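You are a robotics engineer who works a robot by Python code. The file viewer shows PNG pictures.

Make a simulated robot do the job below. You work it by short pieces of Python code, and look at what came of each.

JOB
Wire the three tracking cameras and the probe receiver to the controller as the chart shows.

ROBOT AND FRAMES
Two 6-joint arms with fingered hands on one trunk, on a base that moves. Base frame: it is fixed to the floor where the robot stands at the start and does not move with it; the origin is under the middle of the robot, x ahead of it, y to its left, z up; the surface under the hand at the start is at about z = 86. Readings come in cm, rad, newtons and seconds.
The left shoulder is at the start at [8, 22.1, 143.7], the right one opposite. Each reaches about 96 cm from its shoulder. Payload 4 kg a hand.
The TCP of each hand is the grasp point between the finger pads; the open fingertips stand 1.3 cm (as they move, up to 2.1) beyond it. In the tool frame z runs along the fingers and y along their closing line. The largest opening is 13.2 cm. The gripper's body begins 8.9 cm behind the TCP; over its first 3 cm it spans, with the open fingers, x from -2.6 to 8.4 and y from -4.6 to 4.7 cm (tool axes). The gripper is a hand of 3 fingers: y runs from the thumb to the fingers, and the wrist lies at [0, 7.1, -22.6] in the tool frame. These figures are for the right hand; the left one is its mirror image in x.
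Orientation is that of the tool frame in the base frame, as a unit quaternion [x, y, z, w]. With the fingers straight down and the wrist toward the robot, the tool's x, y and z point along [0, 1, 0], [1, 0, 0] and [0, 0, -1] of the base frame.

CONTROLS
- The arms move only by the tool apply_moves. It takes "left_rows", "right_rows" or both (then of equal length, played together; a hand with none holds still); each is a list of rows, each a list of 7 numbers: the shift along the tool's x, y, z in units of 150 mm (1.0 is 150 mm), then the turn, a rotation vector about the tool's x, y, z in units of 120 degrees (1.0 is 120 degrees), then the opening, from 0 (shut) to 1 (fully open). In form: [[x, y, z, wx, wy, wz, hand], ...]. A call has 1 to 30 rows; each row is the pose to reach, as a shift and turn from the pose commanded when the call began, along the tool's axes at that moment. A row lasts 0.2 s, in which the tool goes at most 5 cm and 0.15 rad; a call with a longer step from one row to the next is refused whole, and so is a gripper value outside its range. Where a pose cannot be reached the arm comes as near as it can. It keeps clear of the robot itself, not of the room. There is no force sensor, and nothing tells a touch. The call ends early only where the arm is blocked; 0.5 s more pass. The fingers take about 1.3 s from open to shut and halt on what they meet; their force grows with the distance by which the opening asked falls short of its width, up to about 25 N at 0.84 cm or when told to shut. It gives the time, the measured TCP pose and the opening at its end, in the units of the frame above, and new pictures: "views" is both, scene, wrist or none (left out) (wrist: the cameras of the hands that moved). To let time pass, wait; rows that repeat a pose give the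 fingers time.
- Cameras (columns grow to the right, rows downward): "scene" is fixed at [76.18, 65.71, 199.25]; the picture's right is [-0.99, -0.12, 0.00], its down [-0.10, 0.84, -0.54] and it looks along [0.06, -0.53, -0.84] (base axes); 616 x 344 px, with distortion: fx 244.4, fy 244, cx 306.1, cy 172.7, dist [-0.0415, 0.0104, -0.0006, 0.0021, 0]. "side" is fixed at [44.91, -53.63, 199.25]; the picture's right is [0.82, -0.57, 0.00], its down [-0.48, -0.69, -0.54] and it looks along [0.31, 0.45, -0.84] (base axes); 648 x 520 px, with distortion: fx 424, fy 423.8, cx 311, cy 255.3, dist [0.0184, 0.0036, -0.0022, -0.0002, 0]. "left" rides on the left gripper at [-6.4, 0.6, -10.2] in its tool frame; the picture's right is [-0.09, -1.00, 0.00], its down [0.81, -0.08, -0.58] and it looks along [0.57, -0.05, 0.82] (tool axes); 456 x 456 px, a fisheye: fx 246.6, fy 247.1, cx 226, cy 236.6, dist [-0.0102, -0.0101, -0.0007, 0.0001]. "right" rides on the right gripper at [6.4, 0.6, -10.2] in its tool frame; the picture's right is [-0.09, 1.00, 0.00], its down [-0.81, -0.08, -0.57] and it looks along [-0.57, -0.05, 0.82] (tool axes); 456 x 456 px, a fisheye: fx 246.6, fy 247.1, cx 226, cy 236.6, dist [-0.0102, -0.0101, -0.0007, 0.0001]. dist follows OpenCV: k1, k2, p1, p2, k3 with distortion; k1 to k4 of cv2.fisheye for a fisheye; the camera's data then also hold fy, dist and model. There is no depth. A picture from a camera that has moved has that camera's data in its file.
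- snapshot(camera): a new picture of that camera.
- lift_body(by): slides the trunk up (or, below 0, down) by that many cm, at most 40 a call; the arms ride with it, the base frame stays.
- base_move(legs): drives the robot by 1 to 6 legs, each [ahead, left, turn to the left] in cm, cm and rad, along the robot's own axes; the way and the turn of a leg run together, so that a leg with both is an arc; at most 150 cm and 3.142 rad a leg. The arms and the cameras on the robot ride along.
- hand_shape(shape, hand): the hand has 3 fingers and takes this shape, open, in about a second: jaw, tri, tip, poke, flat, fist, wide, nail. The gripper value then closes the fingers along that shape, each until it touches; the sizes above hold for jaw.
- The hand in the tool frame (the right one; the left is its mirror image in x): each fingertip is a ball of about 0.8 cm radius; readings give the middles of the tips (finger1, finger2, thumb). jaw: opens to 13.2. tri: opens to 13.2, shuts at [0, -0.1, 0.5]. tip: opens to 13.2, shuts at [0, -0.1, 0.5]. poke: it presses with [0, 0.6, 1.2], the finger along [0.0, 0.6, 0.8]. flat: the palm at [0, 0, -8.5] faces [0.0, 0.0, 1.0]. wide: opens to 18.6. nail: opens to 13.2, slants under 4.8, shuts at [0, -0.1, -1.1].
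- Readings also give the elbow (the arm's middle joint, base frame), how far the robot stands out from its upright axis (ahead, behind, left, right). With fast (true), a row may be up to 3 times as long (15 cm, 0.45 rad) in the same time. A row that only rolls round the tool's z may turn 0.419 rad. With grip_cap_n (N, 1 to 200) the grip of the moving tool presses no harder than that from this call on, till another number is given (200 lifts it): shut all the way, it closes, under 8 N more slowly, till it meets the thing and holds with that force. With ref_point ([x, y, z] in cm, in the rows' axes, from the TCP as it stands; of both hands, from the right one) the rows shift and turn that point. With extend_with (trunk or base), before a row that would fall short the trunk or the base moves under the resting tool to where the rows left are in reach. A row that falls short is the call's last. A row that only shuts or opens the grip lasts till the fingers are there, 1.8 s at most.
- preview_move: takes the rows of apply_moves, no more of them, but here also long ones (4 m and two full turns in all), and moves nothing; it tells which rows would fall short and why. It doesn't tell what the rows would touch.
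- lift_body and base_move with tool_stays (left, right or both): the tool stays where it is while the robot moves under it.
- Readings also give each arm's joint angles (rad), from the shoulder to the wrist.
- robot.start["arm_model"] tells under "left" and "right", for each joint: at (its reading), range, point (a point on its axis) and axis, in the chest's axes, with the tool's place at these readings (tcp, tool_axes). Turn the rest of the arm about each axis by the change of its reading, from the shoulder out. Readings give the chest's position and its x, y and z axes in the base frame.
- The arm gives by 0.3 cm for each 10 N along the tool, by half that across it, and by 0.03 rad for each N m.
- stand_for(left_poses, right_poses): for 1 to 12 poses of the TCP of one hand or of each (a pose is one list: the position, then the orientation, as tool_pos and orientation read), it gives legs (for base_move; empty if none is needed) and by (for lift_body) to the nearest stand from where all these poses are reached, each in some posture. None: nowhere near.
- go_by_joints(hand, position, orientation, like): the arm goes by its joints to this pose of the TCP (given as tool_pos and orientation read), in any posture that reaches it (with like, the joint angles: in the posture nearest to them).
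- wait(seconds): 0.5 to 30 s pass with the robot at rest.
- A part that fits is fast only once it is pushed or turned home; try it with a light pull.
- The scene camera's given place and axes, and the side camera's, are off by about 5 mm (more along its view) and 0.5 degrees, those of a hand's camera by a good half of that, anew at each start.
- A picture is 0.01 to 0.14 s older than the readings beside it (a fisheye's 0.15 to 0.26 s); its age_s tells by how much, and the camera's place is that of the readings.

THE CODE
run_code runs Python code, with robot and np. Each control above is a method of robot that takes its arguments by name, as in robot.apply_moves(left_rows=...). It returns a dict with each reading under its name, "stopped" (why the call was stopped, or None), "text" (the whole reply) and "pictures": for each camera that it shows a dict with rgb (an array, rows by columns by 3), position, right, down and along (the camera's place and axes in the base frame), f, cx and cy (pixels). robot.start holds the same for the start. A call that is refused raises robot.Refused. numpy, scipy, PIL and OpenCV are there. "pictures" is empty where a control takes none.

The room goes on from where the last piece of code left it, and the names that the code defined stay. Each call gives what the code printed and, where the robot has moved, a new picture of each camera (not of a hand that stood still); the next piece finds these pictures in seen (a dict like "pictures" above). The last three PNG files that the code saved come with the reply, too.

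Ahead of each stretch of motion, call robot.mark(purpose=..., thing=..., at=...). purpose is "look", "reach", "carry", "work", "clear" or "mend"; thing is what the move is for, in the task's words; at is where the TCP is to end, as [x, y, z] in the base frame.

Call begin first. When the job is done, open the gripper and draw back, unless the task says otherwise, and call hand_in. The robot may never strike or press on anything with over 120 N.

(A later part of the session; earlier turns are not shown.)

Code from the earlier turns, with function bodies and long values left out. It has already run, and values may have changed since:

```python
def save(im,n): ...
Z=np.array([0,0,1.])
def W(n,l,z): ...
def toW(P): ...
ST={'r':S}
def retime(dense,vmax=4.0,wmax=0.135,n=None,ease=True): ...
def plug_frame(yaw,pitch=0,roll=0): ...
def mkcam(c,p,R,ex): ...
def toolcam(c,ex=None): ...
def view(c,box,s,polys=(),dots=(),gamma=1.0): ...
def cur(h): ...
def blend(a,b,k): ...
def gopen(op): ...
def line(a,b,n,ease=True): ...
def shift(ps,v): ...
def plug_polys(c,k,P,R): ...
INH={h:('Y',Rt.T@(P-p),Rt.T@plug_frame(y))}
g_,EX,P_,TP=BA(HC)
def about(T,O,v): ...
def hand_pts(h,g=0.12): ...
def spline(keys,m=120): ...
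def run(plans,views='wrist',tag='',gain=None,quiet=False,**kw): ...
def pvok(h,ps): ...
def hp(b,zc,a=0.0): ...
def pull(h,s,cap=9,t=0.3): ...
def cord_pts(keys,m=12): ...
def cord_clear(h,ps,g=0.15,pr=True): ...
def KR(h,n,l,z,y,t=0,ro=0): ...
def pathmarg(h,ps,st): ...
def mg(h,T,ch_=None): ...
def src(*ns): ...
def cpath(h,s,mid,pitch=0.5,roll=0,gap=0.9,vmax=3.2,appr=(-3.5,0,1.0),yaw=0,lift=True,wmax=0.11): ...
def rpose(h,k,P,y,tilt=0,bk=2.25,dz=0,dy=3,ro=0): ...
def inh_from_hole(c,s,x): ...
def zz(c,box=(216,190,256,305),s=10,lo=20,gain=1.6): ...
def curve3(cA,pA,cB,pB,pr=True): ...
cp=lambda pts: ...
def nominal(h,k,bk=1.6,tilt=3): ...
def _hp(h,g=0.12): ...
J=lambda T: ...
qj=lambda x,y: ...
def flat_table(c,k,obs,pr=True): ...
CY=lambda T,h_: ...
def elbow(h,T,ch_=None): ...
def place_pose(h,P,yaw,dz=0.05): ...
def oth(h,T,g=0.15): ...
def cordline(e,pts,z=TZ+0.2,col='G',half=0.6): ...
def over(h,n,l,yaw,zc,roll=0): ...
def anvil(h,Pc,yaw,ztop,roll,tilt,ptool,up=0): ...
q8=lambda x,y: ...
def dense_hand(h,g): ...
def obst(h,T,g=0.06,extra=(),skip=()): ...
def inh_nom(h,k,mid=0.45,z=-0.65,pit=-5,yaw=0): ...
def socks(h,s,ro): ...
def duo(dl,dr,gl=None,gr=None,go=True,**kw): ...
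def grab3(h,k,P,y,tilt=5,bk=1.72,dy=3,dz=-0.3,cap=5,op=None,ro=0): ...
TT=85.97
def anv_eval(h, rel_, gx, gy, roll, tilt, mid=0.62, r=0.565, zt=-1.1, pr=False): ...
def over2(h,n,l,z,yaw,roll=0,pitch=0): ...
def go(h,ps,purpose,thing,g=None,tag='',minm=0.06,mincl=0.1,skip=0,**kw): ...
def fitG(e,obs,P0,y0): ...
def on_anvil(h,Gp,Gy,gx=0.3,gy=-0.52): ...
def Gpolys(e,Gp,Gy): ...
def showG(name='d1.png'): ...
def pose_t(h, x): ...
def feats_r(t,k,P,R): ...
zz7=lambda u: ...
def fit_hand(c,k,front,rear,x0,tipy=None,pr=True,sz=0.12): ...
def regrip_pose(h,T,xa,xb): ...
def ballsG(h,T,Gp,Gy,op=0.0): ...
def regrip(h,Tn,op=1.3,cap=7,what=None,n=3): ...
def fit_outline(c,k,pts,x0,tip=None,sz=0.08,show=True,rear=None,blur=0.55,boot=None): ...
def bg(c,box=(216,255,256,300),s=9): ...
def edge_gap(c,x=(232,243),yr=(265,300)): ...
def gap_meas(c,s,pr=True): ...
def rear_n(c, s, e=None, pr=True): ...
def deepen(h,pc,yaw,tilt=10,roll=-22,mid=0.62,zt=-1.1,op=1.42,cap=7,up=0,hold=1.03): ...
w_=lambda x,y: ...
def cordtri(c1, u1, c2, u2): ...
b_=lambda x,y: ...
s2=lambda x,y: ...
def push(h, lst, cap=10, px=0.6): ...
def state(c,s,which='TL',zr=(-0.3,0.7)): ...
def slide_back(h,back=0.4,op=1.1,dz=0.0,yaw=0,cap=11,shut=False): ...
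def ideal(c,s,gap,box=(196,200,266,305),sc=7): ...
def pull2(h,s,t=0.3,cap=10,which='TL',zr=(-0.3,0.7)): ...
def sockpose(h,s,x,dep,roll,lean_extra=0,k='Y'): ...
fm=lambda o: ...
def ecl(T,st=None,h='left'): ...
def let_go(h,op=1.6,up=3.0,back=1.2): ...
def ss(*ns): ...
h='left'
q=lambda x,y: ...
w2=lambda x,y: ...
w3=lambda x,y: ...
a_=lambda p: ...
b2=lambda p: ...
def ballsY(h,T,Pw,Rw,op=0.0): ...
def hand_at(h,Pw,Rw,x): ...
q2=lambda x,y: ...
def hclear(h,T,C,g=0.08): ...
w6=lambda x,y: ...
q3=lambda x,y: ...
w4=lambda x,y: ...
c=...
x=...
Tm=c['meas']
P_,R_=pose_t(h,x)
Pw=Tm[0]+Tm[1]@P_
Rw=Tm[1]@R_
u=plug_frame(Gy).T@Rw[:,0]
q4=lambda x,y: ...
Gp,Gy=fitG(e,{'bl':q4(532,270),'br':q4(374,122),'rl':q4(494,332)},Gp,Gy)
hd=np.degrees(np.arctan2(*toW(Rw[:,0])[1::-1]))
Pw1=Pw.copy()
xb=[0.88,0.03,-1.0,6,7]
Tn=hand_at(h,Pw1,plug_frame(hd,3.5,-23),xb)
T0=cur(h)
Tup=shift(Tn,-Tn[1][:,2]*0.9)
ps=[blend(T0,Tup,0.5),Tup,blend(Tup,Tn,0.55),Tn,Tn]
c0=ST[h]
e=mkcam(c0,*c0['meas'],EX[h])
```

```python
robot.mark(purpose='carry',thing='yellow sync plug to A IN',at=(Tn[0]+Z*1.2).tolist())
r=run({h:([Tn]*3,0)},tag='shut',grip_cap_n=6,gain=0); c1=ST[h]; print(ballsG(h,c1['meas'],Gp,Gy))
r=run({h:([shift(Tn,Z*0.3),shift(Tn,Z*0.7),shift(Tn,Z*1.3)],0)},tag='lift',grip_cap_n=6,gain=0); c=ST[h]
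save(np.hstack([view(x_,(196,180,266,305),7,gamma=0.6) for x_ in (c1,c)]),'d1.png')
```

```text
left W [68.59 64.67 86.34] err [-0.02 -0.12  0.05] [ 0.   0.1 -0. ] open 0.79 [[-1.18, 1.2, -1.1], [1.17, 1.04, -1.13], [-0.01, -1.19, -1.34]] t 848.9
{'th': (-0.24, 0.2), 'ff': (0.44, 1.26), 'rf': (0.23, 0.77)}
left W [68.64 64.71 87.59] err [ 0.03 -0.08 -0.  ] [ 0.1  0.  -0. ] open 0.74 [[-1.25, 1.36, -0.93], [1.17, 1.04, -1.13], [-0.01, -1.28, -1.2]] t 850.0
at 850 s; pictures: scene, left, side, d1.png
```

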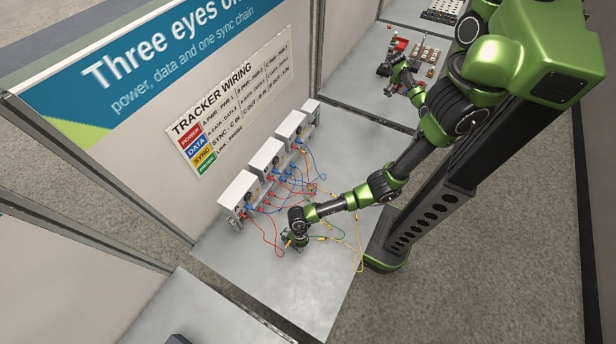

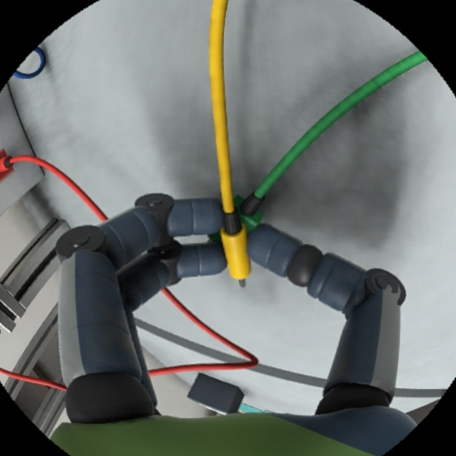

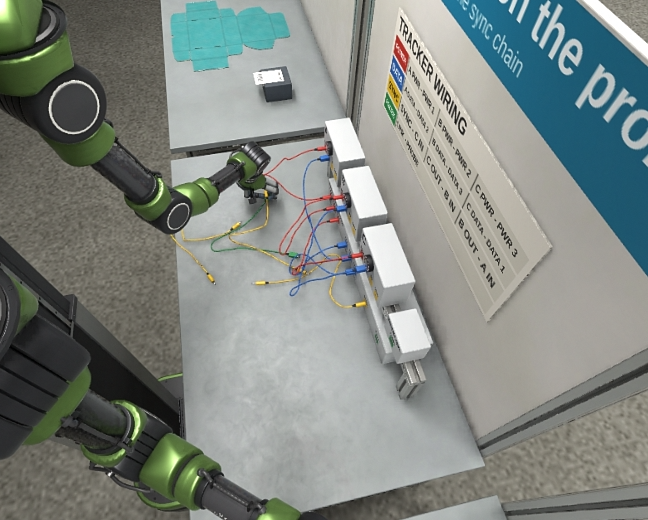

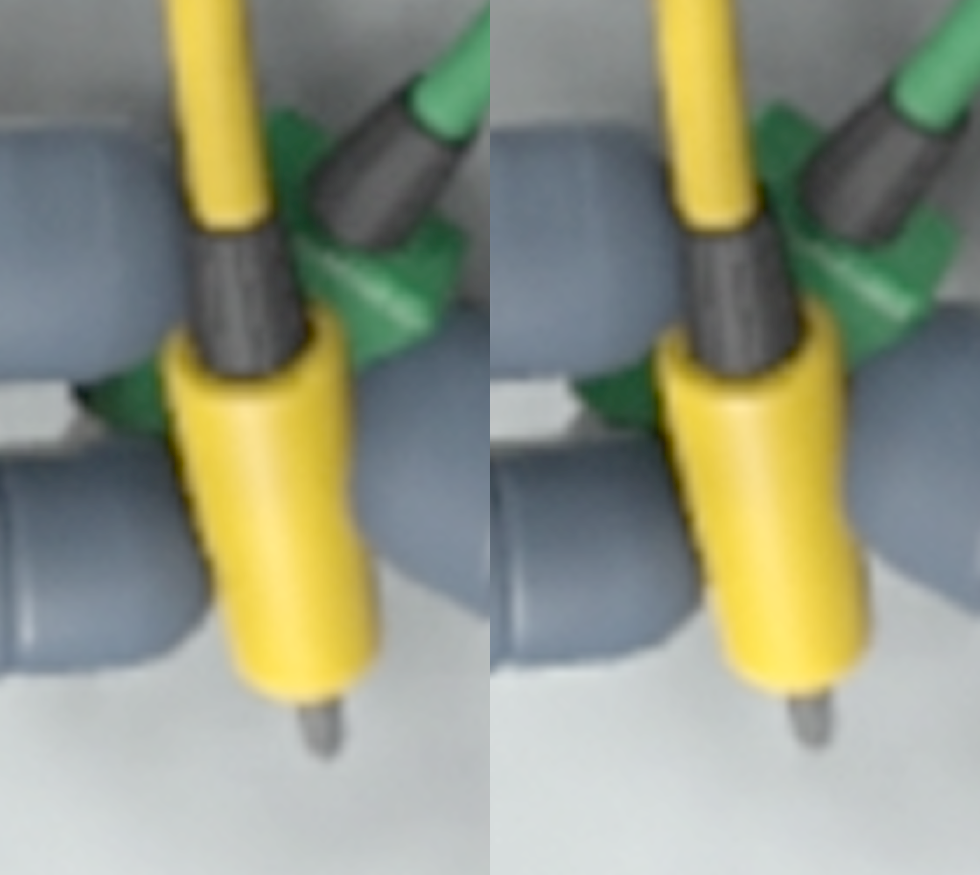

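```python
x=fit_outline(c,'Y',[w4(655,350),w4(690,520),w4(722,660),w4(795,697),w4(755,690),w4(850,675),w4(838,335),w4(846,420),w4(871,610)],[0.85,-0.05,-0.9,15,9],tip=w4(815,751),rear=w4(738,378),sz=0.1,blur=0.35)
xh=x
G0=np.array([0.,0.]); res=[]
xb=[0.8,0,-1.0,10,11]
for ry in(20,30):
  best=[]
  for gx in np.arange(-0.9,0.7,0.15):
    for gy in np.arange(-0.3,0.8,0.15):
      u=np.array([np.cos(np.radians(ry)),np.sin(np.radians(ry))]); ss_=np.arange(-1.4,1.41,0.05); pts=np.array([gx,gy])+ss_[:,None]*u; ins=(np.abs(pts)<[1.325,0.75]).all(1)
      if not ins.any(): continue
      s0,s1=ss_[ins].min(),ss_[ins].max()
      if s0>-0.6 or s1<0.1: continue
      pit=4 if s0<-1.35 else 11
      for ro in(-5,-12,-20):
        Rw_=plug_frame(ry,pit,ro); Pw_=W(gx,gy,TT+0.82+0.55-s0*np.sin(np.radians(pit)))
        Tn=hand_at(h,Pw_,Rw_,xb); a=ballsG(h,Tn,G0,0,-0.08)
        if a['th'][1]>0.2 and a['rf'][1]>0.1: best.append((round(min(a['th'][0]+a['rf'][0],a['th'][0]+a['ff'][0],2*a['ff'][0]+0.1),2),round(gx,2),round(gy,2),ro,round(s0,2),round(s1,2),a))
  best.sort(key=lambda t:-t[0]); print(ry); [print('  ',t) for t in best[:8]]
```

```text
in hand: mid 0.82 y -0.17 z -0.92 yaw 14.1 tilt 4.8 res [-0.1 -0.  -0.  -0.   0.1  0.2 -0.4  0.1  0.2 -0.3 -0.2  0.3 -0.2 -0.1
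 -0. ]
20
   (0.22, np.float64(-0.15), np.float64(-0.3), -5, np.float64(-1.25), np.float64(1.4), {'th': (-0.13, 0.69), 'ff': (0.41, 1.08), 'rf': (0.35, 0.16)})
   (0.21, np.float64(-0.3), np.float64(-0.3), -5, np.float64(-1.05), np.float64(1.4), {'th': (-0.17, 0.65), 'ff': (0.38, 1.04), 'rf': (0.42, 0.12)})
   (0.19, np.float64(-0.6), np.float64(0.3), -12, np.float64(-0.75), np.float64(1.3), {'th': (-0.04, 0.43), 'ff': (0.3, 1.12), 'rf': (0.23, 0.16)})
   (0.18, np.float64(-0.6), np.float64(0.45), -12, np.float64(-0.75), np.float64(0.85), {'th': (0.08, 0.43), 'ff': (0.3, 1.12), 'rf': (0.1, 0.16)})
   (0.18, np.float64(0.0), np.float64(-0.3), -5, np.float64(-1.3), np.float64(1.4), {'th': (-0.12, 0.7), 'ff': (0.42, 1.09), 'rf': (0.3, 0.17)})
   (0.17, np.float64(-0.6), np.float64(0.6), -12, np.float64(-0.75), np.float64(0.4), {'th': (0.2, 0.43), 'ff': (0.3, 1.12), 'rf': (-0.03, 0.16)})
   (0.17, np.float64(-0.45), np.float64(0.6), -12, np.float64(-0.9), np.float64(0.4), {'th': (0.19, 0.46), 'ff': (0.33, 1.15), 'rf': (-0.02, 0.19)})
   (0.16, np.float64(-0.6), np.float64(0.15), -12, np.float64(-0.75), np.float64(1.4), {'th': (-0.14, 0.43), 'ff': (0.3, 1.12), 'rf': (0.33, 0.16)})
30
   (0.3, np.float64(-0.75), np.float64(0.6), -12, np.float64(-0.65), np.float64(0.25), {'th': (0.18, 0.41), 'ff': (0.28, 1.1), 'rf': (0.12, 0.14)})
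   (0.29, np.float64(-0.75), np.float64(0.45), -12, np.float64(-0.65), np.float64(0.55), {'th': (0.09, 0.41), 'ff': (0.28, 1.1), 'rf': (0.2, 0.14)})
   (0.28, np.float64(-0.75), np.float64(0.3), -12, np.float64(-0.65), np.float64(0.85), {'th': (0.0, 0.41), 'ff': (0.28, 1.1), 'rf': (0.29, 0.14)})
   (0.26, np.float64(-0.75), np.float64(0.6), -20, np.float64(-0.65), np.float64(0.25), {'th': (0.09, 0.23), 'ff': (0.43, 1.25), 'rf': (0.17, 0.26)})
   (0.25, np.float64(-0.75), np.float64(0.15), -20, np.float64(-0.65), np.float64(1.15), {'th': (-0.18, 0.23), 'ff': (0.43, 1.25), 'rf': (0.44, 0.26)})
   (0.24, np.float64(-0.75), np.float64(-0.3), -12, np.float64(-0.65), np.float64(1.4), {'th': (-0.13, 0.41), 'ff': (0.37, 1.1), 'rf': (0.76, 0.14)})
   (0.23, np.float64(-0.75), np.float64(0.3), -20, np.float64(-0.65), np.float64(0.85), {'th': (-0.11, 0.23), 'ff': (0.43, 1.25), 'rf': (0.34, 0.26)})
   (0.22, np.float64(-0.75), np.float64(-0.3), -20, np.float64(-0.65), np.float64(1.4), {'th': (-0.28, 0.23), 'ff': (0.5, 1.25), 'rf': (0.8, 0.26)})
at 850 s; pictures: d2.png
```

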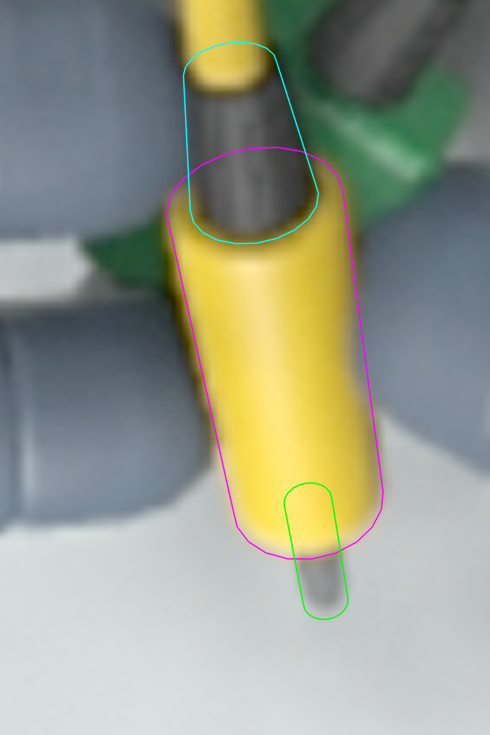

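```python
T0=cur(h); c1=ST[h]
robot.mark(purpose='mend',thing='shed the green plug from the grip',at=T0[0].tolist())
r=run({h:([T0]*6,0)},tag='squeeze',grip_cap_n=13,gain=0); c=ST[h]
save(np.hstack([view(x_,(196,180,266,305),7,gamma=0.6) for x_ in (c1,c)]),'d1.png')
```

```text
left W [68.67 64.71 87.58] err [ 0.06 -0.09 -0.01] [ 0.1  0.  -0. ] open 0.73 [[-1.25, 1.31, -1.15], [1.17, 1.04, -1.13], [0.05, -1.26, -1.33]] t 851.3
at 851 s; pictures: scene, side, d1.png
```

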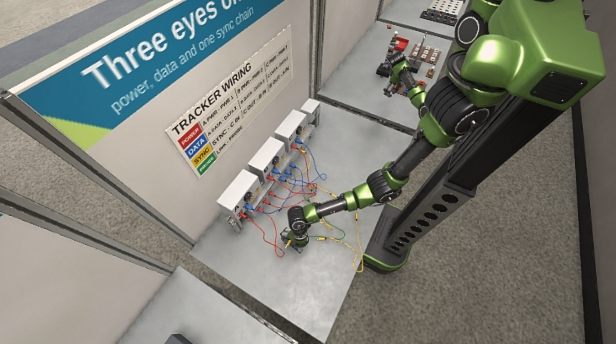

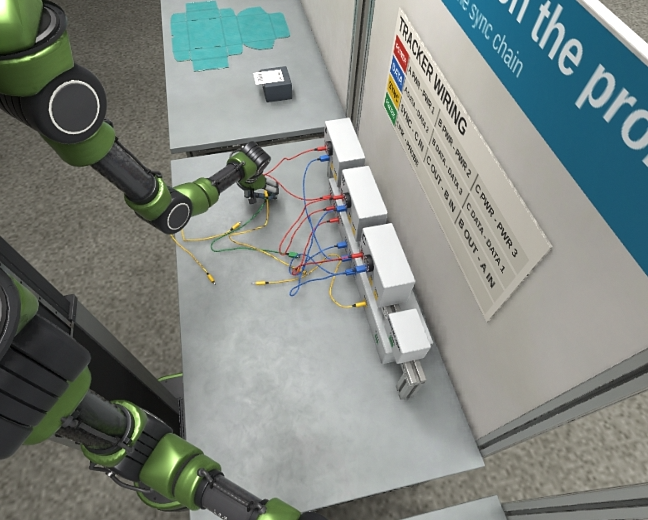

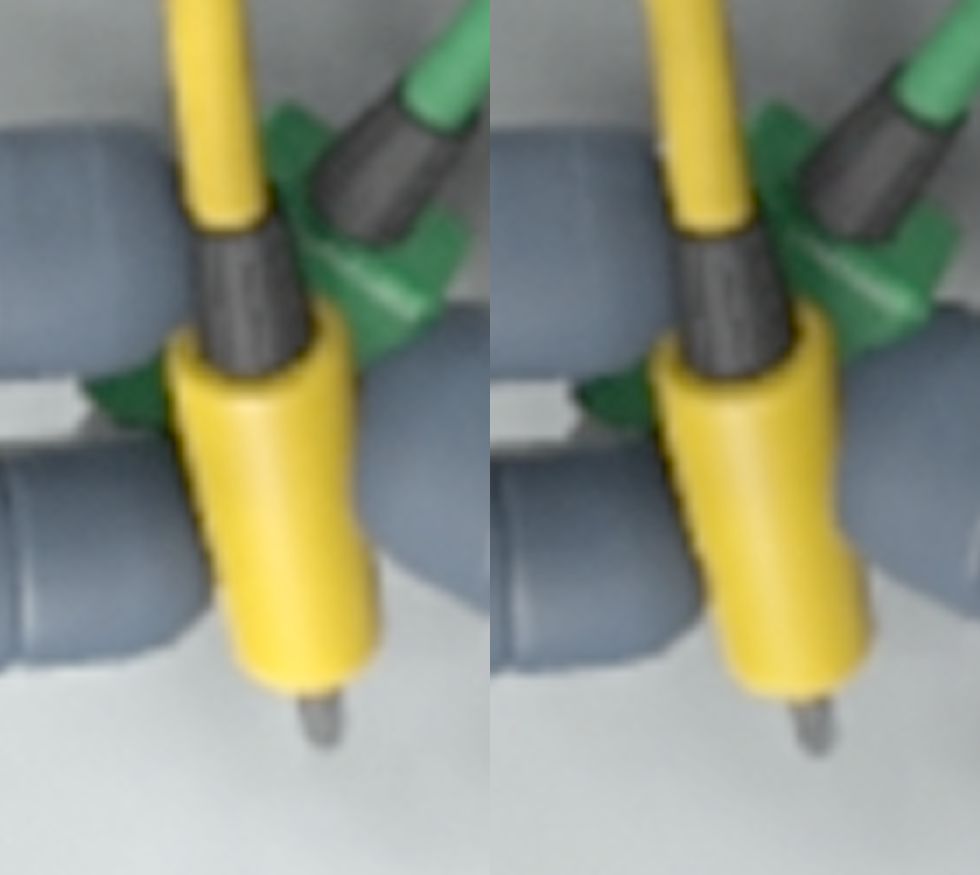

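```python
Gc=Gp+np.array([0.18,-0.05]); Rg=plug_frame(Gy); Tg=shift(cur(h),Z*-1.25)  # hand pose with G on the table
piv=W(*Gc,TT+0.82)+Rg[:,0]*-0.67
def lowest(T):
    P,r,ix=dense_hand(h,0.06); z=(P@T[1].T+T[0])[:,2]-r-TT; return {k:round(float(z[m].min()),2) for k,m in{'f1':ix<6,'f2':(ix>=6)&(ix<12),'th':(ix>=12)&(ix<18),'body':ix>=18}.items()}
print(lowest(Tg))
for ang in(15,25,32,38):
  for ro in(0,8):
    T=about(about(Tg,piv,-Rg[:,1]*ang),piv,Rg[:,0]*ro); print(ang,ro,lowest(T),ecl(T),ballsG(h,T,Gp,Gy)['th'][1])
P,r=hand_pts(h,0.06); print(np.c_[P,r].round(2))
```

```text
{'f1': 1.24, 'f2': 0.73, 'th': 0.12, 'body': 6.63}
15 0 {'f1': 1.68, 'f2': 0.65, 'th': 0.09, 'body': 4.46} (0.84, [11.0, 25.0]) 0.14
15 8 {'f1': 1.65, 'f2': 0.47, 'th': 0.29, 'body': 4.32} (0.81, [12.0, 25.0]) 0.36
25 0 {'f1': 1.92, 'f2': 0.58, 'th': -0.28, 'body': 2.61} (0.85, [9.0, 23.0]) 0.11
25 8 {'f1': 1.88, 'f2': 0.4, 'th': 0.27, 'body': 2.48} (0.82, [10.0, 24.0]) 0.32
32 0 {'f1': 2.05, 'f2': 0.52, 'th': -0.68, 'body': 1.24} (0.83, [8.0, 22.0]) 0.07
32 8 {'f1': 2.01, 'f2': 0.34, 'th': 0.22, 'body': 1.12} (0.8, [9.0, 23.0]) 0.29
38 0 {'f1': 2.14, 'f2': 0.46, 'th': -1.02, 'body': 0.03} (0.79, [8.0, 22.0]) 0.05
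38 8 {'f1': 2.1, 'f2': 0.28, 'th': -0.12, 'body': -0.07} (0.76, [8.0, 22.0]) 0.26
[[  1.2    1.26  -1.05   0.8 ]
 [  1.2    3.14  -1.8    0.85]
 [  1.2    4.02  -3.3    0.95]
 [  1.2    4.85  -4.9    1.05]
 [  1.2    3.88  -6.6    1.05]
 [  1.2    2.9   -8.4    1.4 ]
 [ -1.2    1.26  -1.05   0.8 ]
 [ -1.2    3.14  -1.8    0.85]
 [ -1.2    4.02  -3.3    0.95]
 [ -1.2    4.85  -4.9    1.05]
 [ -1.2    3.88  -6.6    1.05]
 [ -1.2    2.9   -8.4    1.4 ]
 [  0.    -1.26  -1.2    0.87]
 [  0.    -2.94  -2.5    0.85]
 [  0.    -4.52  -3.5    1.  ]
 [  0.    -6.05  -4.5    1.1 ]
 [  0.    -4.58  -6.4    1.05]
 [  0.    -3.1   -8.3    1.4 ]
 [  0.    -2.4  -11.     2.8 ]
 [  0.     2.4  -11.     2.8 ]
 [ -6.4    0.6  -10.8    2.1 ]
 [ -3.5    0.6  -11.3    2.1 ]
 [  0.     0.5  -14.5    3.5 ]
 [  0.     2.9  -17.5    3.6 ]
 [  3.45  -0.6  -12.     0.9 ]
 [  3.45  -0.6  -13.     0.9 ]
 [  3.45   1.8  -12.     0.9 ]
 [  3.45   1.8  -13.     0.9 ]
 [  0.     7.1  -22.6    5.8 ]]
at 851 s; pictures: none, as the robot has not moved
```

```python
Tm=ST[h]['meas']; P_,R_=pose_t(h,xh); Pw=Tm[0]+Tm[1]@P_-Z*1.25; Rw=Tm[1]@R_; hd=np.degrees(np.arctan2(*toW(Rw[:,0])[1::-1]))
print(Pw[2]-TT,hd,np.degrees(np.arcsin(Rw[2,0])))
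Pw1=Pw.copy(); Pw1[2]=TT+0.82+0.55+0.04
Tg=shift(cur(h),Z*-1.22)
for ro in(-25,-28):
  for xb in([0.85,-0.08,-0.88,10,0],[0.85,-0.08,-0.85,10,2]):
    Tn=hand_at(h,Pw1,plug_frame(hd,2.5,ro),xb); print(ro,xb,ballsG(h,Tn,Gc,Gy),lowest(Tn),ecl(Tn))
print('now',ballsG(h,shift(Tm,Z*-1.25),Gc,Gy))
```

```text
1.3043303118589478 89.55569474163786 2.319356523918455
-25 [0.85, -0.08, -0.88, 10, 0] {'th': (-0.05, 0.32), 'ff': (0.55, 1.37), 'rf': (0.41, 1.11)} {'f1': 1.35, 'f2': 1.07, 'th': 0.25, 'body': 6.73} (0.59, [15.0, 30.0])
-25 [0.85, -0.08, -0.85, 10, 2] {'th': (-0.06, 0.33), 'ff': (0.58, 1.4), 'rf': (0.37, 1.07)} {'f1': 1.38, 'f2': 1.03, 'th': 0.26, 'body': 6.72} (0.6, [15.0, 30.0])
-28 [0.85, -0.08, -0.88, 10, 0] {'th': (-0.09, 0.25), 'ff': (0.61, 1.43), 'rf': (0.43, 1.15)} {'f1': 1.41, 'f2': 1.11, 'th': 0.18, 'body': 6.38} (0.63, [15.0, 30.0])
-28 [0.85, -0.08, -0.85, 10, 2] {'th': (-0.1, 0.26), 'ff': (0.64, 1.46), 'rf': (0.4, 1.11)} {'f1': 1.44, 'f2': 1.07, 'th': 0.19, 'body': 6.37} (0.65, [14.0, 29.0])
now {'th': (-0.12, 0.19), 'ff': (0.44, 1.26), 'rf': (0.14, 0.76)}
at 851 s; pictures: none, as the robot has not moved
```

```python
xb=[0.85,-0.08,-0.9,11,1]; Tn=hand_at(h,Pw1,plug_frame(hd-1,2.5,-26),xb)
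robot.mark(purpose='mend',thing='regrip the yellow sync plug clear of the green one',at=Tn[0].tolist())
ps=[blend(cur(h),Tg,0.6),Tg,Tg,Tg]+line(Tg,Tn,3)
assert 'every row' in pvok(h,ps)
r=run({h:(ps,[0,0,0]+[gopen(1.35)]*4)},tag='loose',grip_cap_n=5,gain=0); c0=ST[h]
print(ballsG(h,c0['meas'],Gc,Gy)); e=mkcam(c0,*c0['meas'],EX[h])
save(np.hstack([view(c0,(196,180,276,305),7,gamma=0.6),view(c0,(196,180,276,305),7,gamma=0.6,polys=Gpolys(e,Gc,Gy)+plug_polys(toolcam(c0),'Y',*pose_t(h,xb)))]),'d1.png')
```

```text
preview: every row is in reach
left W [68.66 64.41 86.51] err [ 0.05 -0.22  0.03] [ 0.1 -0.1 -0.1] open 1.56  t 853.7
{'th': (-0.2, 0.29), 'ff': (0.58, 1.4), 'rf': (0.44, 1.08)}
at 854 s; pictures: scene, left, side, d1.png
```

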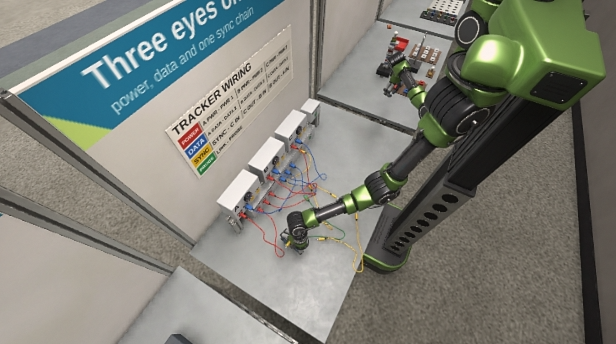

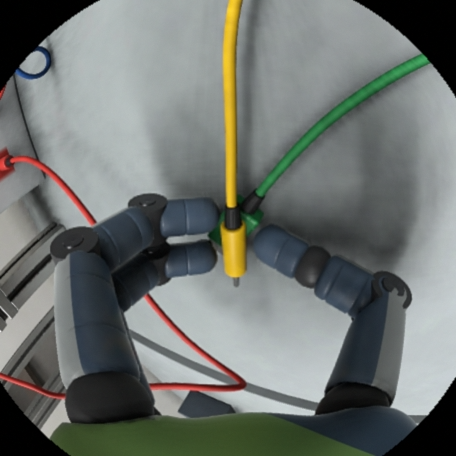

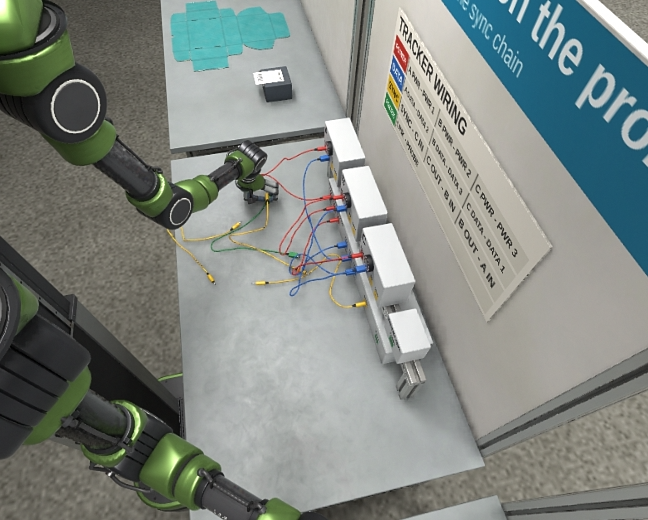

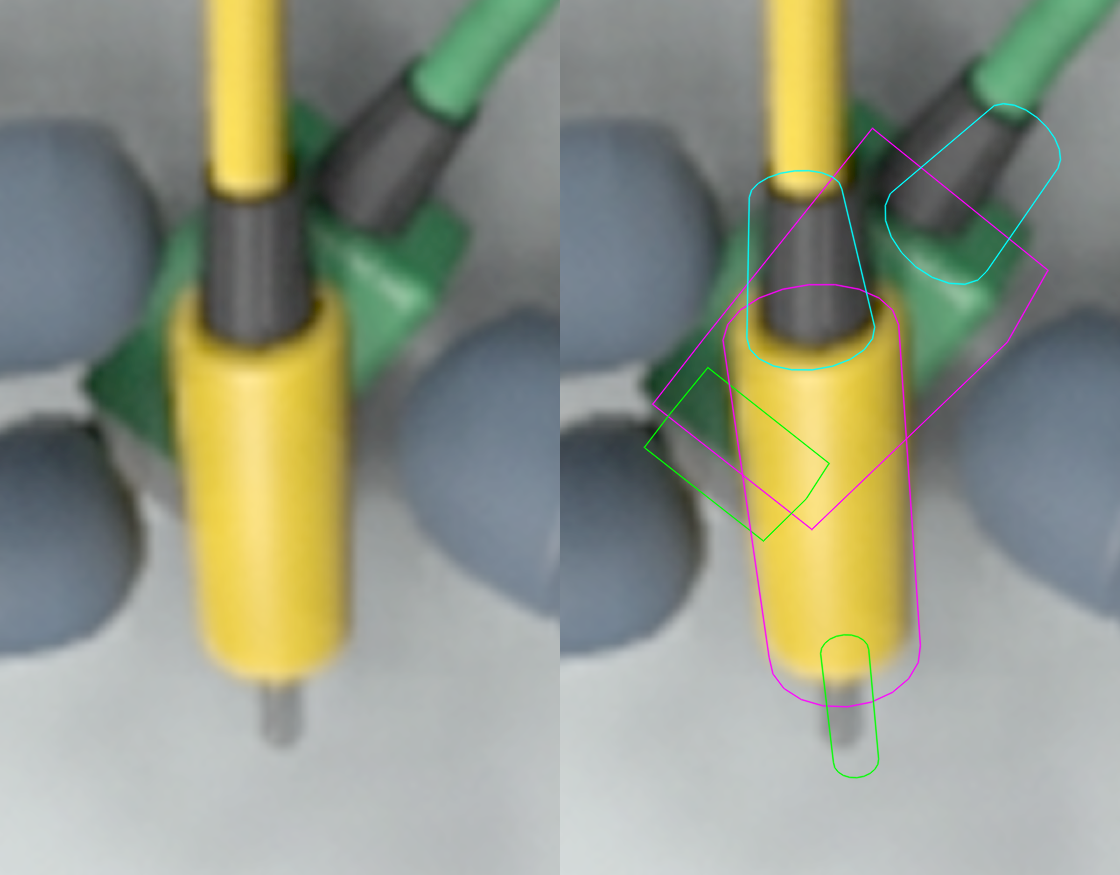

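```python
Tn=shift(Tn,Z*-0.04)
robot.mark(purpose='carry',thing='yellow sync plug to A IN',at=(Tn[0]+Z*0.9).tolist())
r=run({h:([Tn]*3,0)},tag='shut',grip_cap_n=5,gain=0); c1=ST[h]; print(ballsG(h,c1['meas'],Gc,Gy))
r=run({h:([shift(Tn,Z*0.35),shift(Tn,Z*0.9)],0)},tag='lift',grip_cap_n=5,gain=0); c=ST[h]
save(np.hstack([view(x_,(196,170,276,305),7,gamma=0.6) for x_ in (c1,c)]),'d1.png')
```

```text
left W [68.67 64.4  86.5 ] err [ 0.06 -0.23  0.06] [-0.  -0.1 -0.1] open 0.77 [[-1.19, 1.29, -1.12], [1.15, 1.07, -1.14], [-0.03, -1.2, -1.14]] t 855.5
{'th': (-0.21, 0.28), 'ff': (0.57, 1.39), 'rf': (0.44, 1.07)}
left W [68.61 64.51 87.45] err [ 0.   -0.12  0.11] [ 0.1 -0.1 -0.2] open 0.76 [[-1.17, 1.19, -1.08], [1.15, 1.07, -1.14], [-0.03, -1.2, -1.14]] t 856.5
at 857 s; pictures: scene, left, side, d1.png
```

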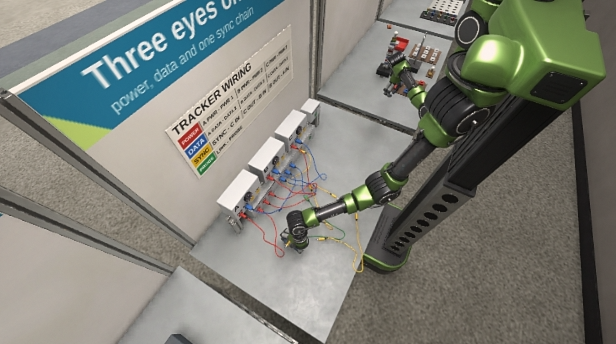

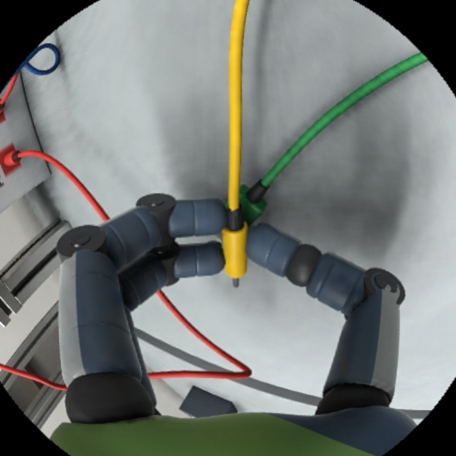

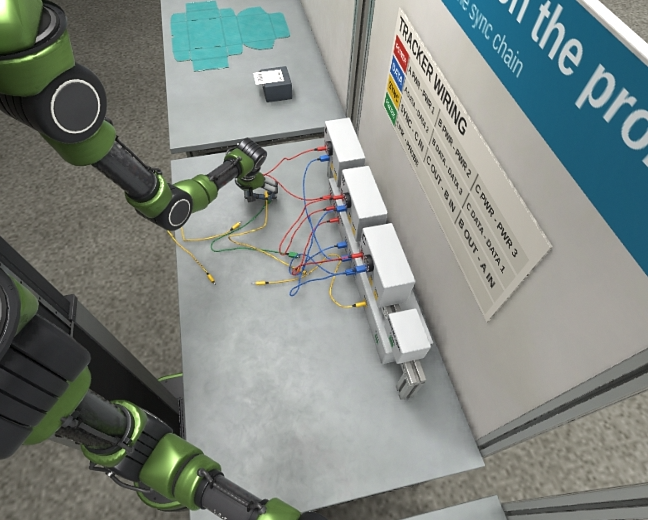

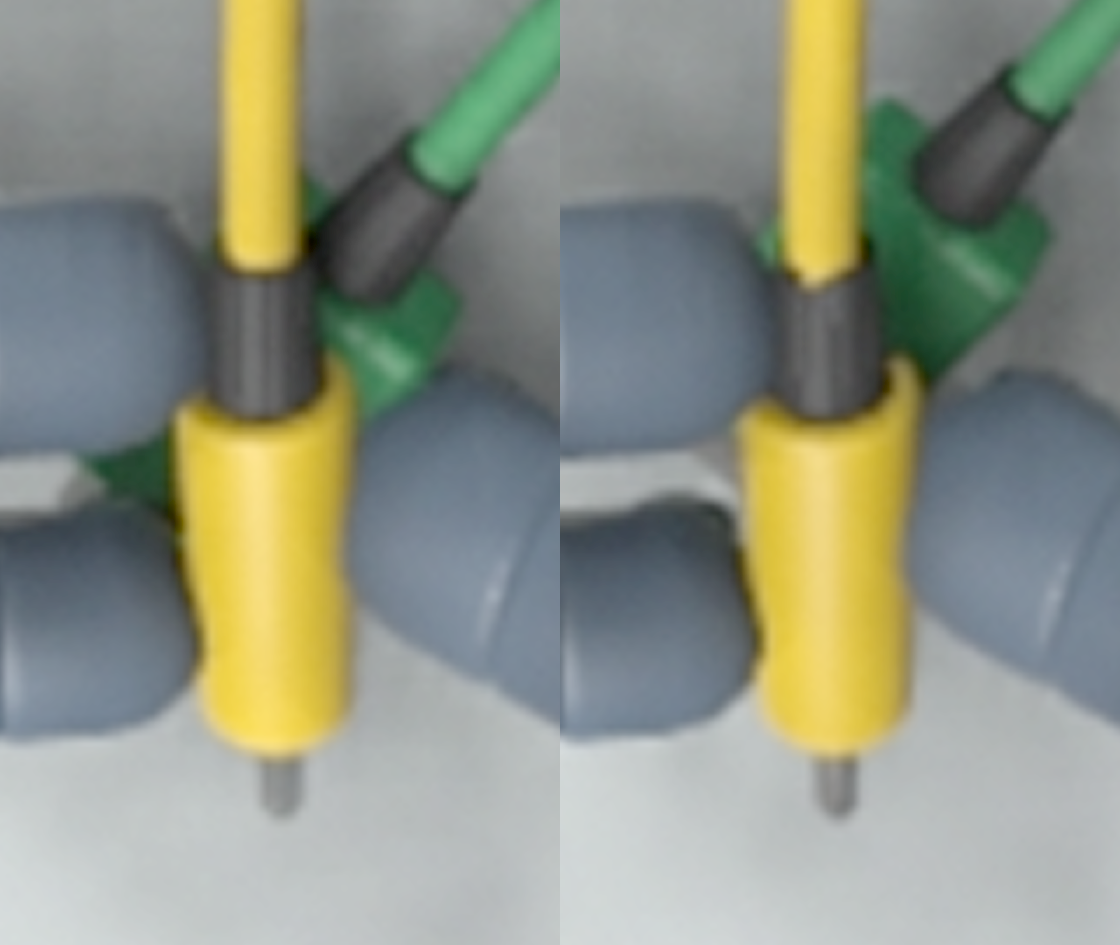

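```python
w5=lambda x,y:(x-70,y-210); q5=lambda x,y:np.array([196+(x-560)/7,170+y/7])
x=fit_outline(c,'Y',[w5(740,420),w5(745,520),w5(762,700),w5(835,757),w5(790,742),w5(885,742),w5(921,400),w5(914,640),w5(913,700)],[0.8,-0.08,-0.82,7,1],tip=w5(836,821),rear=w5(826,424),sz=0.05,blur=0.35)
xh=x; INH[h]=('Y',*pose_t(h,x)); e=mkcam(c,*c['meas'],EX[h])
Gp,Gy=fitG(e,{'bl':q5(1054,228),'br':q5(884,95),'rl':q5(1018,295)},Gc,Gy)
def press_pose(x,gx,gy,ry,ro,pit):
    # plug's rear rim underside at (gx,gy) of G's top
    Rw=plug_frame(Gy+ry,pit,ro); up=np.cross(Rw[:,0],np.cross(Z,Rw[:,0])); up/=np.linalg.norm(up)
    Pw=W(*Gp,TT+0.82)+plug_frame(Gy)@np.array([gx,gy,0])+up*0.55+Rw[:,0]*1.4
    return hand_at(h,Pw,Rw,x),Pw,Rw
xb=[0.8,-0.08,-1.02,8,12]; best=[]
for gx in(-1.2,-0.9,0.6,0.9,1.2):
  for gy in(0.2,0.4,0.6):
    for ry in(-10,0,10,20,30,40):
      for ro in(-10,-16,-22):
        for pit in(2,8):
          T,Pw,Rw=press_pose(xb,gx,gy,ry,ro,pit); a=ballsG(h,T,Gp,Gy,-0.05)
          if a['th'][1]>0.2 and a['rf'][1]>0.15: best.append((min(v[0] for v in a.values()),gx,gy,ry,ro,pit,a))
best.sort(key=lambda t:-t[0]); [print('  ',t) for t in best[:12]]
```

```text
in hand: mid 0.80 y -0.11 z -0.80 yaw 7.4 tilt 2.8 res [-0.1 -0.3  0.6 -0.1  0.5  0.2 -0.2  0.2  0.2  0.3 -0.5  0.2 -0.2  0.2
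  0. ]
G at [68.83 64.48 51.47  0.02] res [-0.2  0.1  0.7  0.6 -0.5 -0.7  0.2]
   (-0.0, -1.2, 0.4, 0, -22, 8, {'th': (0.06, 0.26), 'ff': (0.56, 1.38), 'rf': (-0.0, 0.49)})
   (-0.04, -1.2, 0.2, 0, -16, 8, {'th': (-0.04, 0.39), 'ff': (0.46, 1.25), 'rf': (-0.04, 0.38)})
   (-0.04, -1.2, 0.4, 0, -16, 2, {'th': (0.11, 0.31), 'ff': (0.28, 1.1), 'rf': (-0.04, 0.46)})
   (-0.07, -1.2, 0.2, 0, -16, 2, {'th': (-0.07, 0.31), 'ff': (0.3, 1.1), 'rf': (-0.03, 0.46)})
   (-0.09, -1.2, 0.2, 10, -22, 8, {'th': (-0.03, 0.26), 'ff': (0.56, 1.38), 'rf': (-0.09, 0.49)})
   (-0.09, -1.2, 0.4, -10, -22, 8, {'th': (-0.07, 0.26), 'ff': (0.57, 1.38), 'rf': (-0.09, 0.49)})
   (-0.09, -1.2, 0.4, 0, -16, 8, {'th': (0.14, 0.39), 'ff': (0.44, 1.25), 'rf': (-0.09, 0.38)})
   (-0.09, -0.9, 0.4, -10, -22, 8, {'th': (-0.07, 0.26), 'ff': (0.57, 1.38), 'rf': (-0.09, 0.49)})
   (-0.1, -1.2, 0.2, -10, -10, 2, {'th': (-0.1, 0.45), 'ff': (0.29, 0.97), 'rf': (-0.08, 0.35)})
   (-0.1, -1.2, 0.2, 0, -10, 2, {'th': (0.01, 0.45), 'ff': (0.19, 0.97), 'rf': (-0.1, 0.35)})
   (-0.1, -1.2, 0.2, 0, -10, 8, {'th': (0.05, 0.52), 'ff': (0.34, 1.13), 'rf': (-0.1, 0.27)})
   (-0.11, -1.2, 0.4, -10, -16, 2, {'th': (-0.02, 0.31), 'ff': (0.32, 1.1), 'rf': (-0.11, 0.46)})
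at 857 s; pictures: d2.png
```

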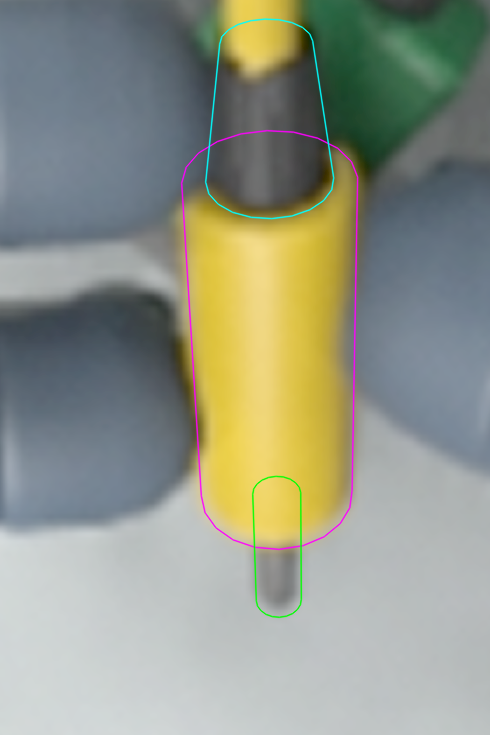

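```python
xb=[0.8,-0.08,-1.03,7.5,10]
for gx in(-1.4,-1.55):
  for gy in(0.35,0.5):
    for ry in(0,6,12):
      for ro in(-18,-22):
        T,Pw,Rw=press_pose(xb,gx,gy,ry,ro,5); print(gx,gy,ry,ro,ballsG(h,T,Gp,Gy,-0.05))
for xx in(xh,xb):
    print(obst(h,sockpose(h,'AIN',xx,1.2,3,0)),obst(h,sockpose(h,'AIN',xx,1.2,3,5)))
```

```text
-1.4 0.35 0 -18 {'th': (0.06, 0.32), 'ff': (0.39, 1.2), 'rf': (0.05, 0.53)}
-1.4 0.35 0 -22 {'th': (0.01, 0.23), 'ff': (0.47, 1.29), 'rf': (0.11, 0.6)}
-1.4 0.35 6 -18 {'th': (0.12, 0.32), 'ff': (0.38, 1.2), 'rf': (0.09, 0.53)}
-1.4 0.35 6 -22 {'th': (0.07, 0.23), 'ff': (0.47, 1.29), 'rf': (0.14, 0.6)}
-1.4 0.35 12 -18 {'th': (0.16, 0.32), 'ff': (0.38, 1.2), 'rf': (0.0, 0.53)}
-1.4 0.35 12 -22 {'th': (0.12, 0.23), 'ff': (0.47, 1.29), 'rf': (0.06, 0.6)}
-1.4 0.5 0 -18 {'th': (0.2, 0.32), 'ff': (0.38, 1.2), 'rf': (-0.03, 0.53)}
-1.4 0.5 0 -22 {'th': (0.15, 0.23), 'ff': (0.47, 1.29), 'rf': (0.03, 0.6)}
-1.4 0.5 6 -18 {'th': (0.26, 0.32), 'ff': (0.38, 1.2), 'rf': (0.01, 0.53)}
-1.4 0.5 6 -22 {'th': (0.21, 0.23), 'ff': (0.47, 1.29), 'rf': (0.07, 0.6)}
-1.4 0.5 12 -18 {'th': (0.31, 0.32), 'ff': (0.38, 1.2), 'rf': (-0.0, 0.53)}
-1.4 0.5 12 -22 {'th': (0.26, 0.23), 'ff': (0.47, 1.29), 'rf': (0.05, 0.6)}
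-1.55 0.35 0 -18 {'th': (0.06, 0.32), 'ff': (0.39, 1.2), 'rf': (0.05, 0.53)}
-1.55 0.35 0 -22 {'th': (0.01, 0.23), 'ff': (0.47, 1.29), 'rf': (0.11, 0.6)}
-1.55 0.35 6 -18 {'th': (0.12, 0.32), 'ff': (0.38, 1.2), 'rf': (0.1, 0.53)}
-1.55 0.35 6 -22 {'th': (0.07, 0.23), 'ff': (0.47, 1.29), 'rf': (0.16, 0.6)}
-1.55 0.35 12 -18 {'th': (0.16, 0.32), 'ff': (0.38, 1.2), 'rf': (0.12, 0.53)}
-1.55 0.35 12 -22 {'th': (0.12, 0.23), 'ff': (0.47, 1.29), 'rf': (0.17, 0.6)}
-1.55 0.5 0 -18 {'th': (0.2, 0.32), 'ff': (0.38, 1.2), 'rf': (-0.03, 0.53)}
-1.55 0.5 0 -22 {'th': (0.15, 0.23), 'ff': (0.47, 1.29), 'rf': (0.03, 0.6)}
-1.55 0.5 6 -18 {'th': (0.26, 0.32), 'ff': (0.38, 1.2), 'rf': (0.01, 0.53)}
-1.55 0.5 6 -22 {'th': (0.21, 0.23), 'ff': (0.47, 1.29), 'rf': (0.07, 0.6)}
-1.55 0.5 12 -18 {'th': (0.31, 0.32), 'ff': (0.38, 1.2), 'rf': (0.05, 0.53)}
-1.55 0.5 12 -22 {'th': (0.26, 0.23), 'ff': (0.47, 1.29), 'rf': (0.11, 0.6)}
{'tip': 0.37, 'face': 0.14, 'lens': -0.4, 'ADATA': 0.55} {'tip': 0.36, 'face': 0.65, 'lens': 0.09, 'ADATA': 0.5}
{'tip': 0.36, 'face': 0.68, 'lens': 0.28, 'ADATA': 0.3} {'tip': 0.36, 'face': 0.74, 'lens': 0.68, 'ADATA': 0.23}
at 857 s; pictures: none, as the robot has not moved
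```

```python
T,Pw,Rw=press_pose(xb,-1.52,0.42,12,-21,5); T0=cur(h); zt=-T[1][:,2]
Tu=shift(T,Z*0.9)
ps=retime(spline([T0,shift(blend(T0,Tu,0.5),Z*0.25),Tu]),vmax=1.2,wmax=0.11)+[shift(T,Z*0.45),shift(T,Z*0.15),shift(T,Z*-0.12),shift(T,Z*-0.15)]
print([min(v[0] for v in ballsG(h,p,Gp,Gy).values()) for p in ps])
c1=ST[h]; r=go(h,ps,'work','seat the yellow sync plug deeper in the grip',tag='press',mincl=-0.8,grip_cap_n=3,gain=0); c=ST[h]; e=mkcam(c,*c['meas'],EX[h])
save(np.hstack([view(c1,(196,200,266,305),7,gamma=0.6),view(c,(196,200,266,305),7,gamma=0.6),view(c,(196,200,266,305),7,gamma=0.6,polys=Gpolys(e,Gp,Gy)+plug_polys(toolcam(c),'Y',*pose_t(h,xb)))]),'d1.png')
```

```text
[0.72, 0.82, 0.9, 0.86, 0.77, 0.73, 0.43, 0.24, 0.07, 0.06]
left {'n': 10, 'marg': np.float64(0.61), 'at': 0, 'jstep': np.float64(0.05), 'clear': (-0.2, 8, 12), 'cat': 8, 'other': np.float64(35.4), 'qend': [0.77, 0.1, 1.24, -0.46, -1.19, -1.1]}
preview: every row is in reach
left W [68.4  63.99 86.53] err [ 0.13 -0.13  0.36] [ 0.5 -0.2  0.1] open 0.8 [[-1.18, 1.2, -1.18], [1.15, 1.07, -1.14], [-0.03, -1.2, -1.14]] t 858.6
at 859 s; pictures: scene, left, side, d1.png
```

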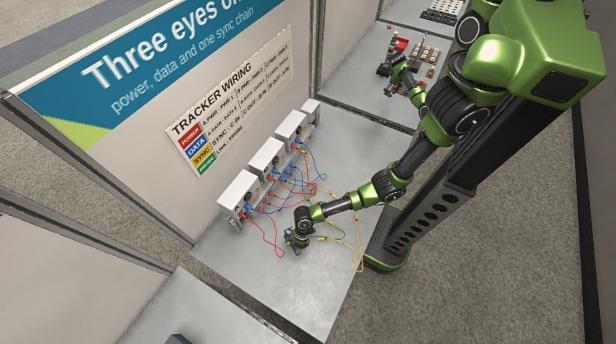

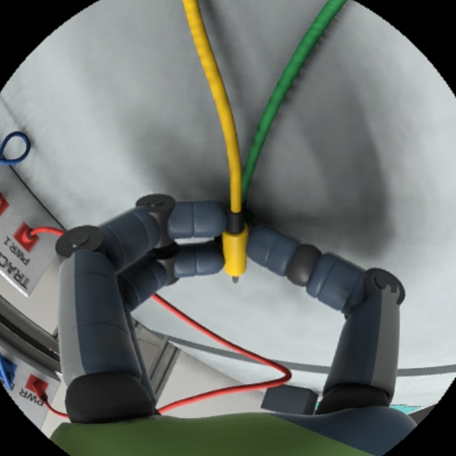

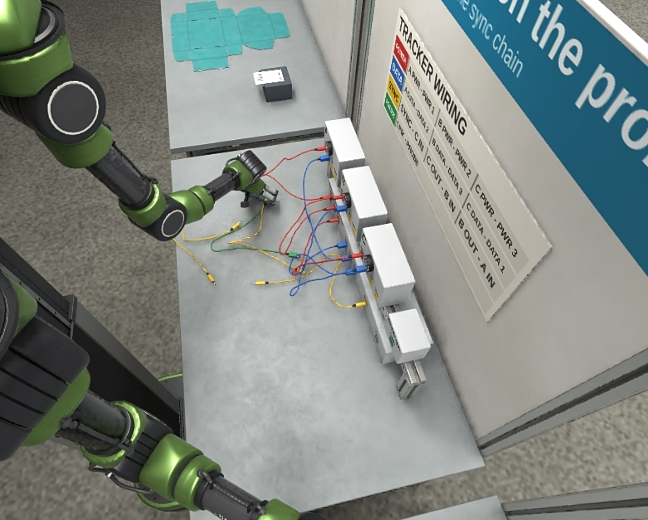

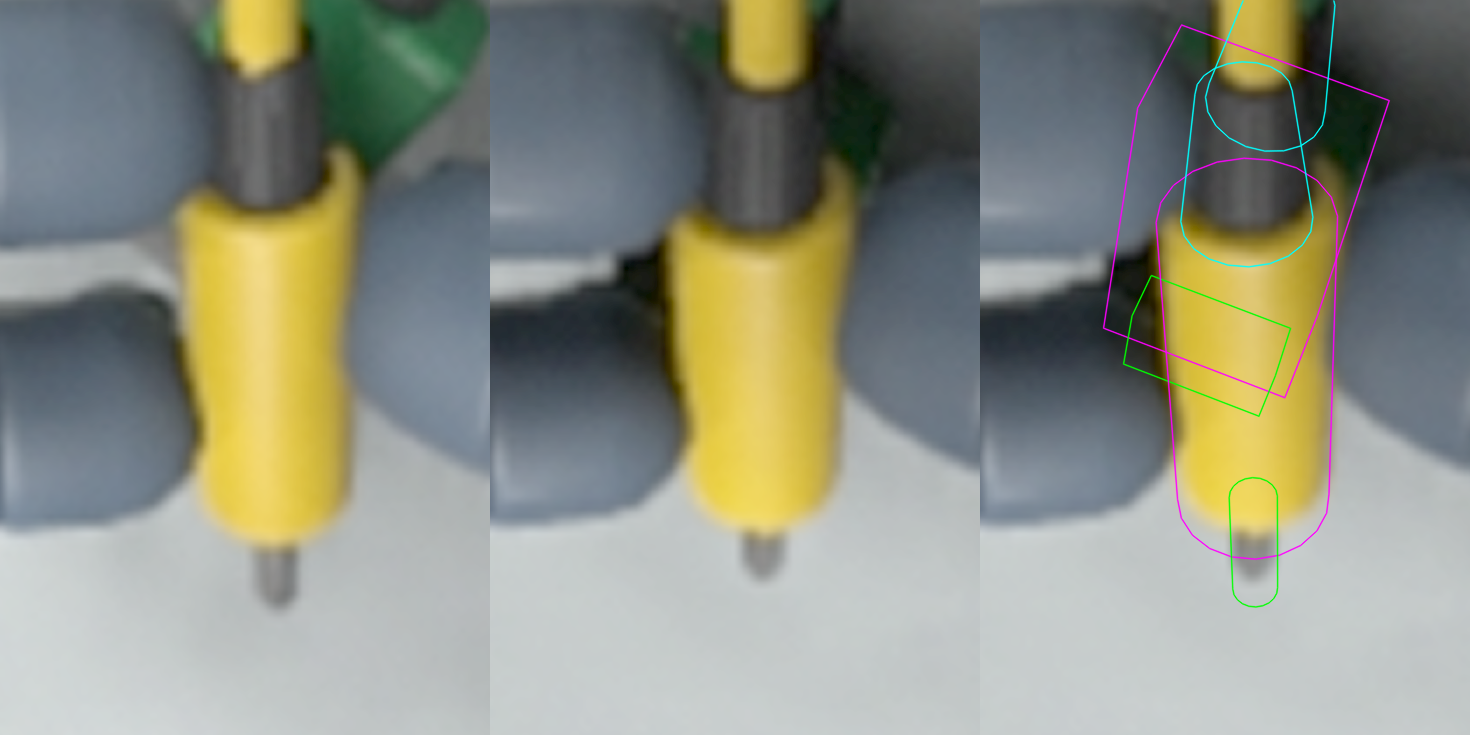

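```python
c1=ST[h]; Tp=shift(T,Z*-0.05)
r=run({h:([Tp]*3,gopen(0.85))},tag='ease',grip_cap_n=3,gain=0); c2=ST[h]
r=run({h:([Tp]*2,0)},tag='shut',grip_cap_n=6,gain=0); c=ST[h]; e=mkcam(c,*c['meas'],EX[h])
save(np.hstack([view(c2,(196,200,266,305),7,gamma=0.6),view(c,(196,200,266,305),7,gamma=0.6),view(c,(196,200,266,305),7,gamma=0.6,polys=Gpolys(e,Gp,Gy)+plug_polys(toolcam(c),'Y',*pose_t(h,xb)))]),'d1.png')
```

```text
left W [68.37 63.97 86.4 ] err [ 0.09 -0.15  0.13] [ 0.5 -0.1  0.1] open 1.04  t 859.8
left W [68.35 63.97 86.45] err [ 0.08 -0.15  0.18] [ 0.4 -0.1  0. ] open 0.89 [[-1.11, 1.31, -1.36], [1.14, 1.0, -1.13], [-0.07, -1.19, -1.32]] t 860.9
at 861 s; pictures: scene, side, d1.png
```

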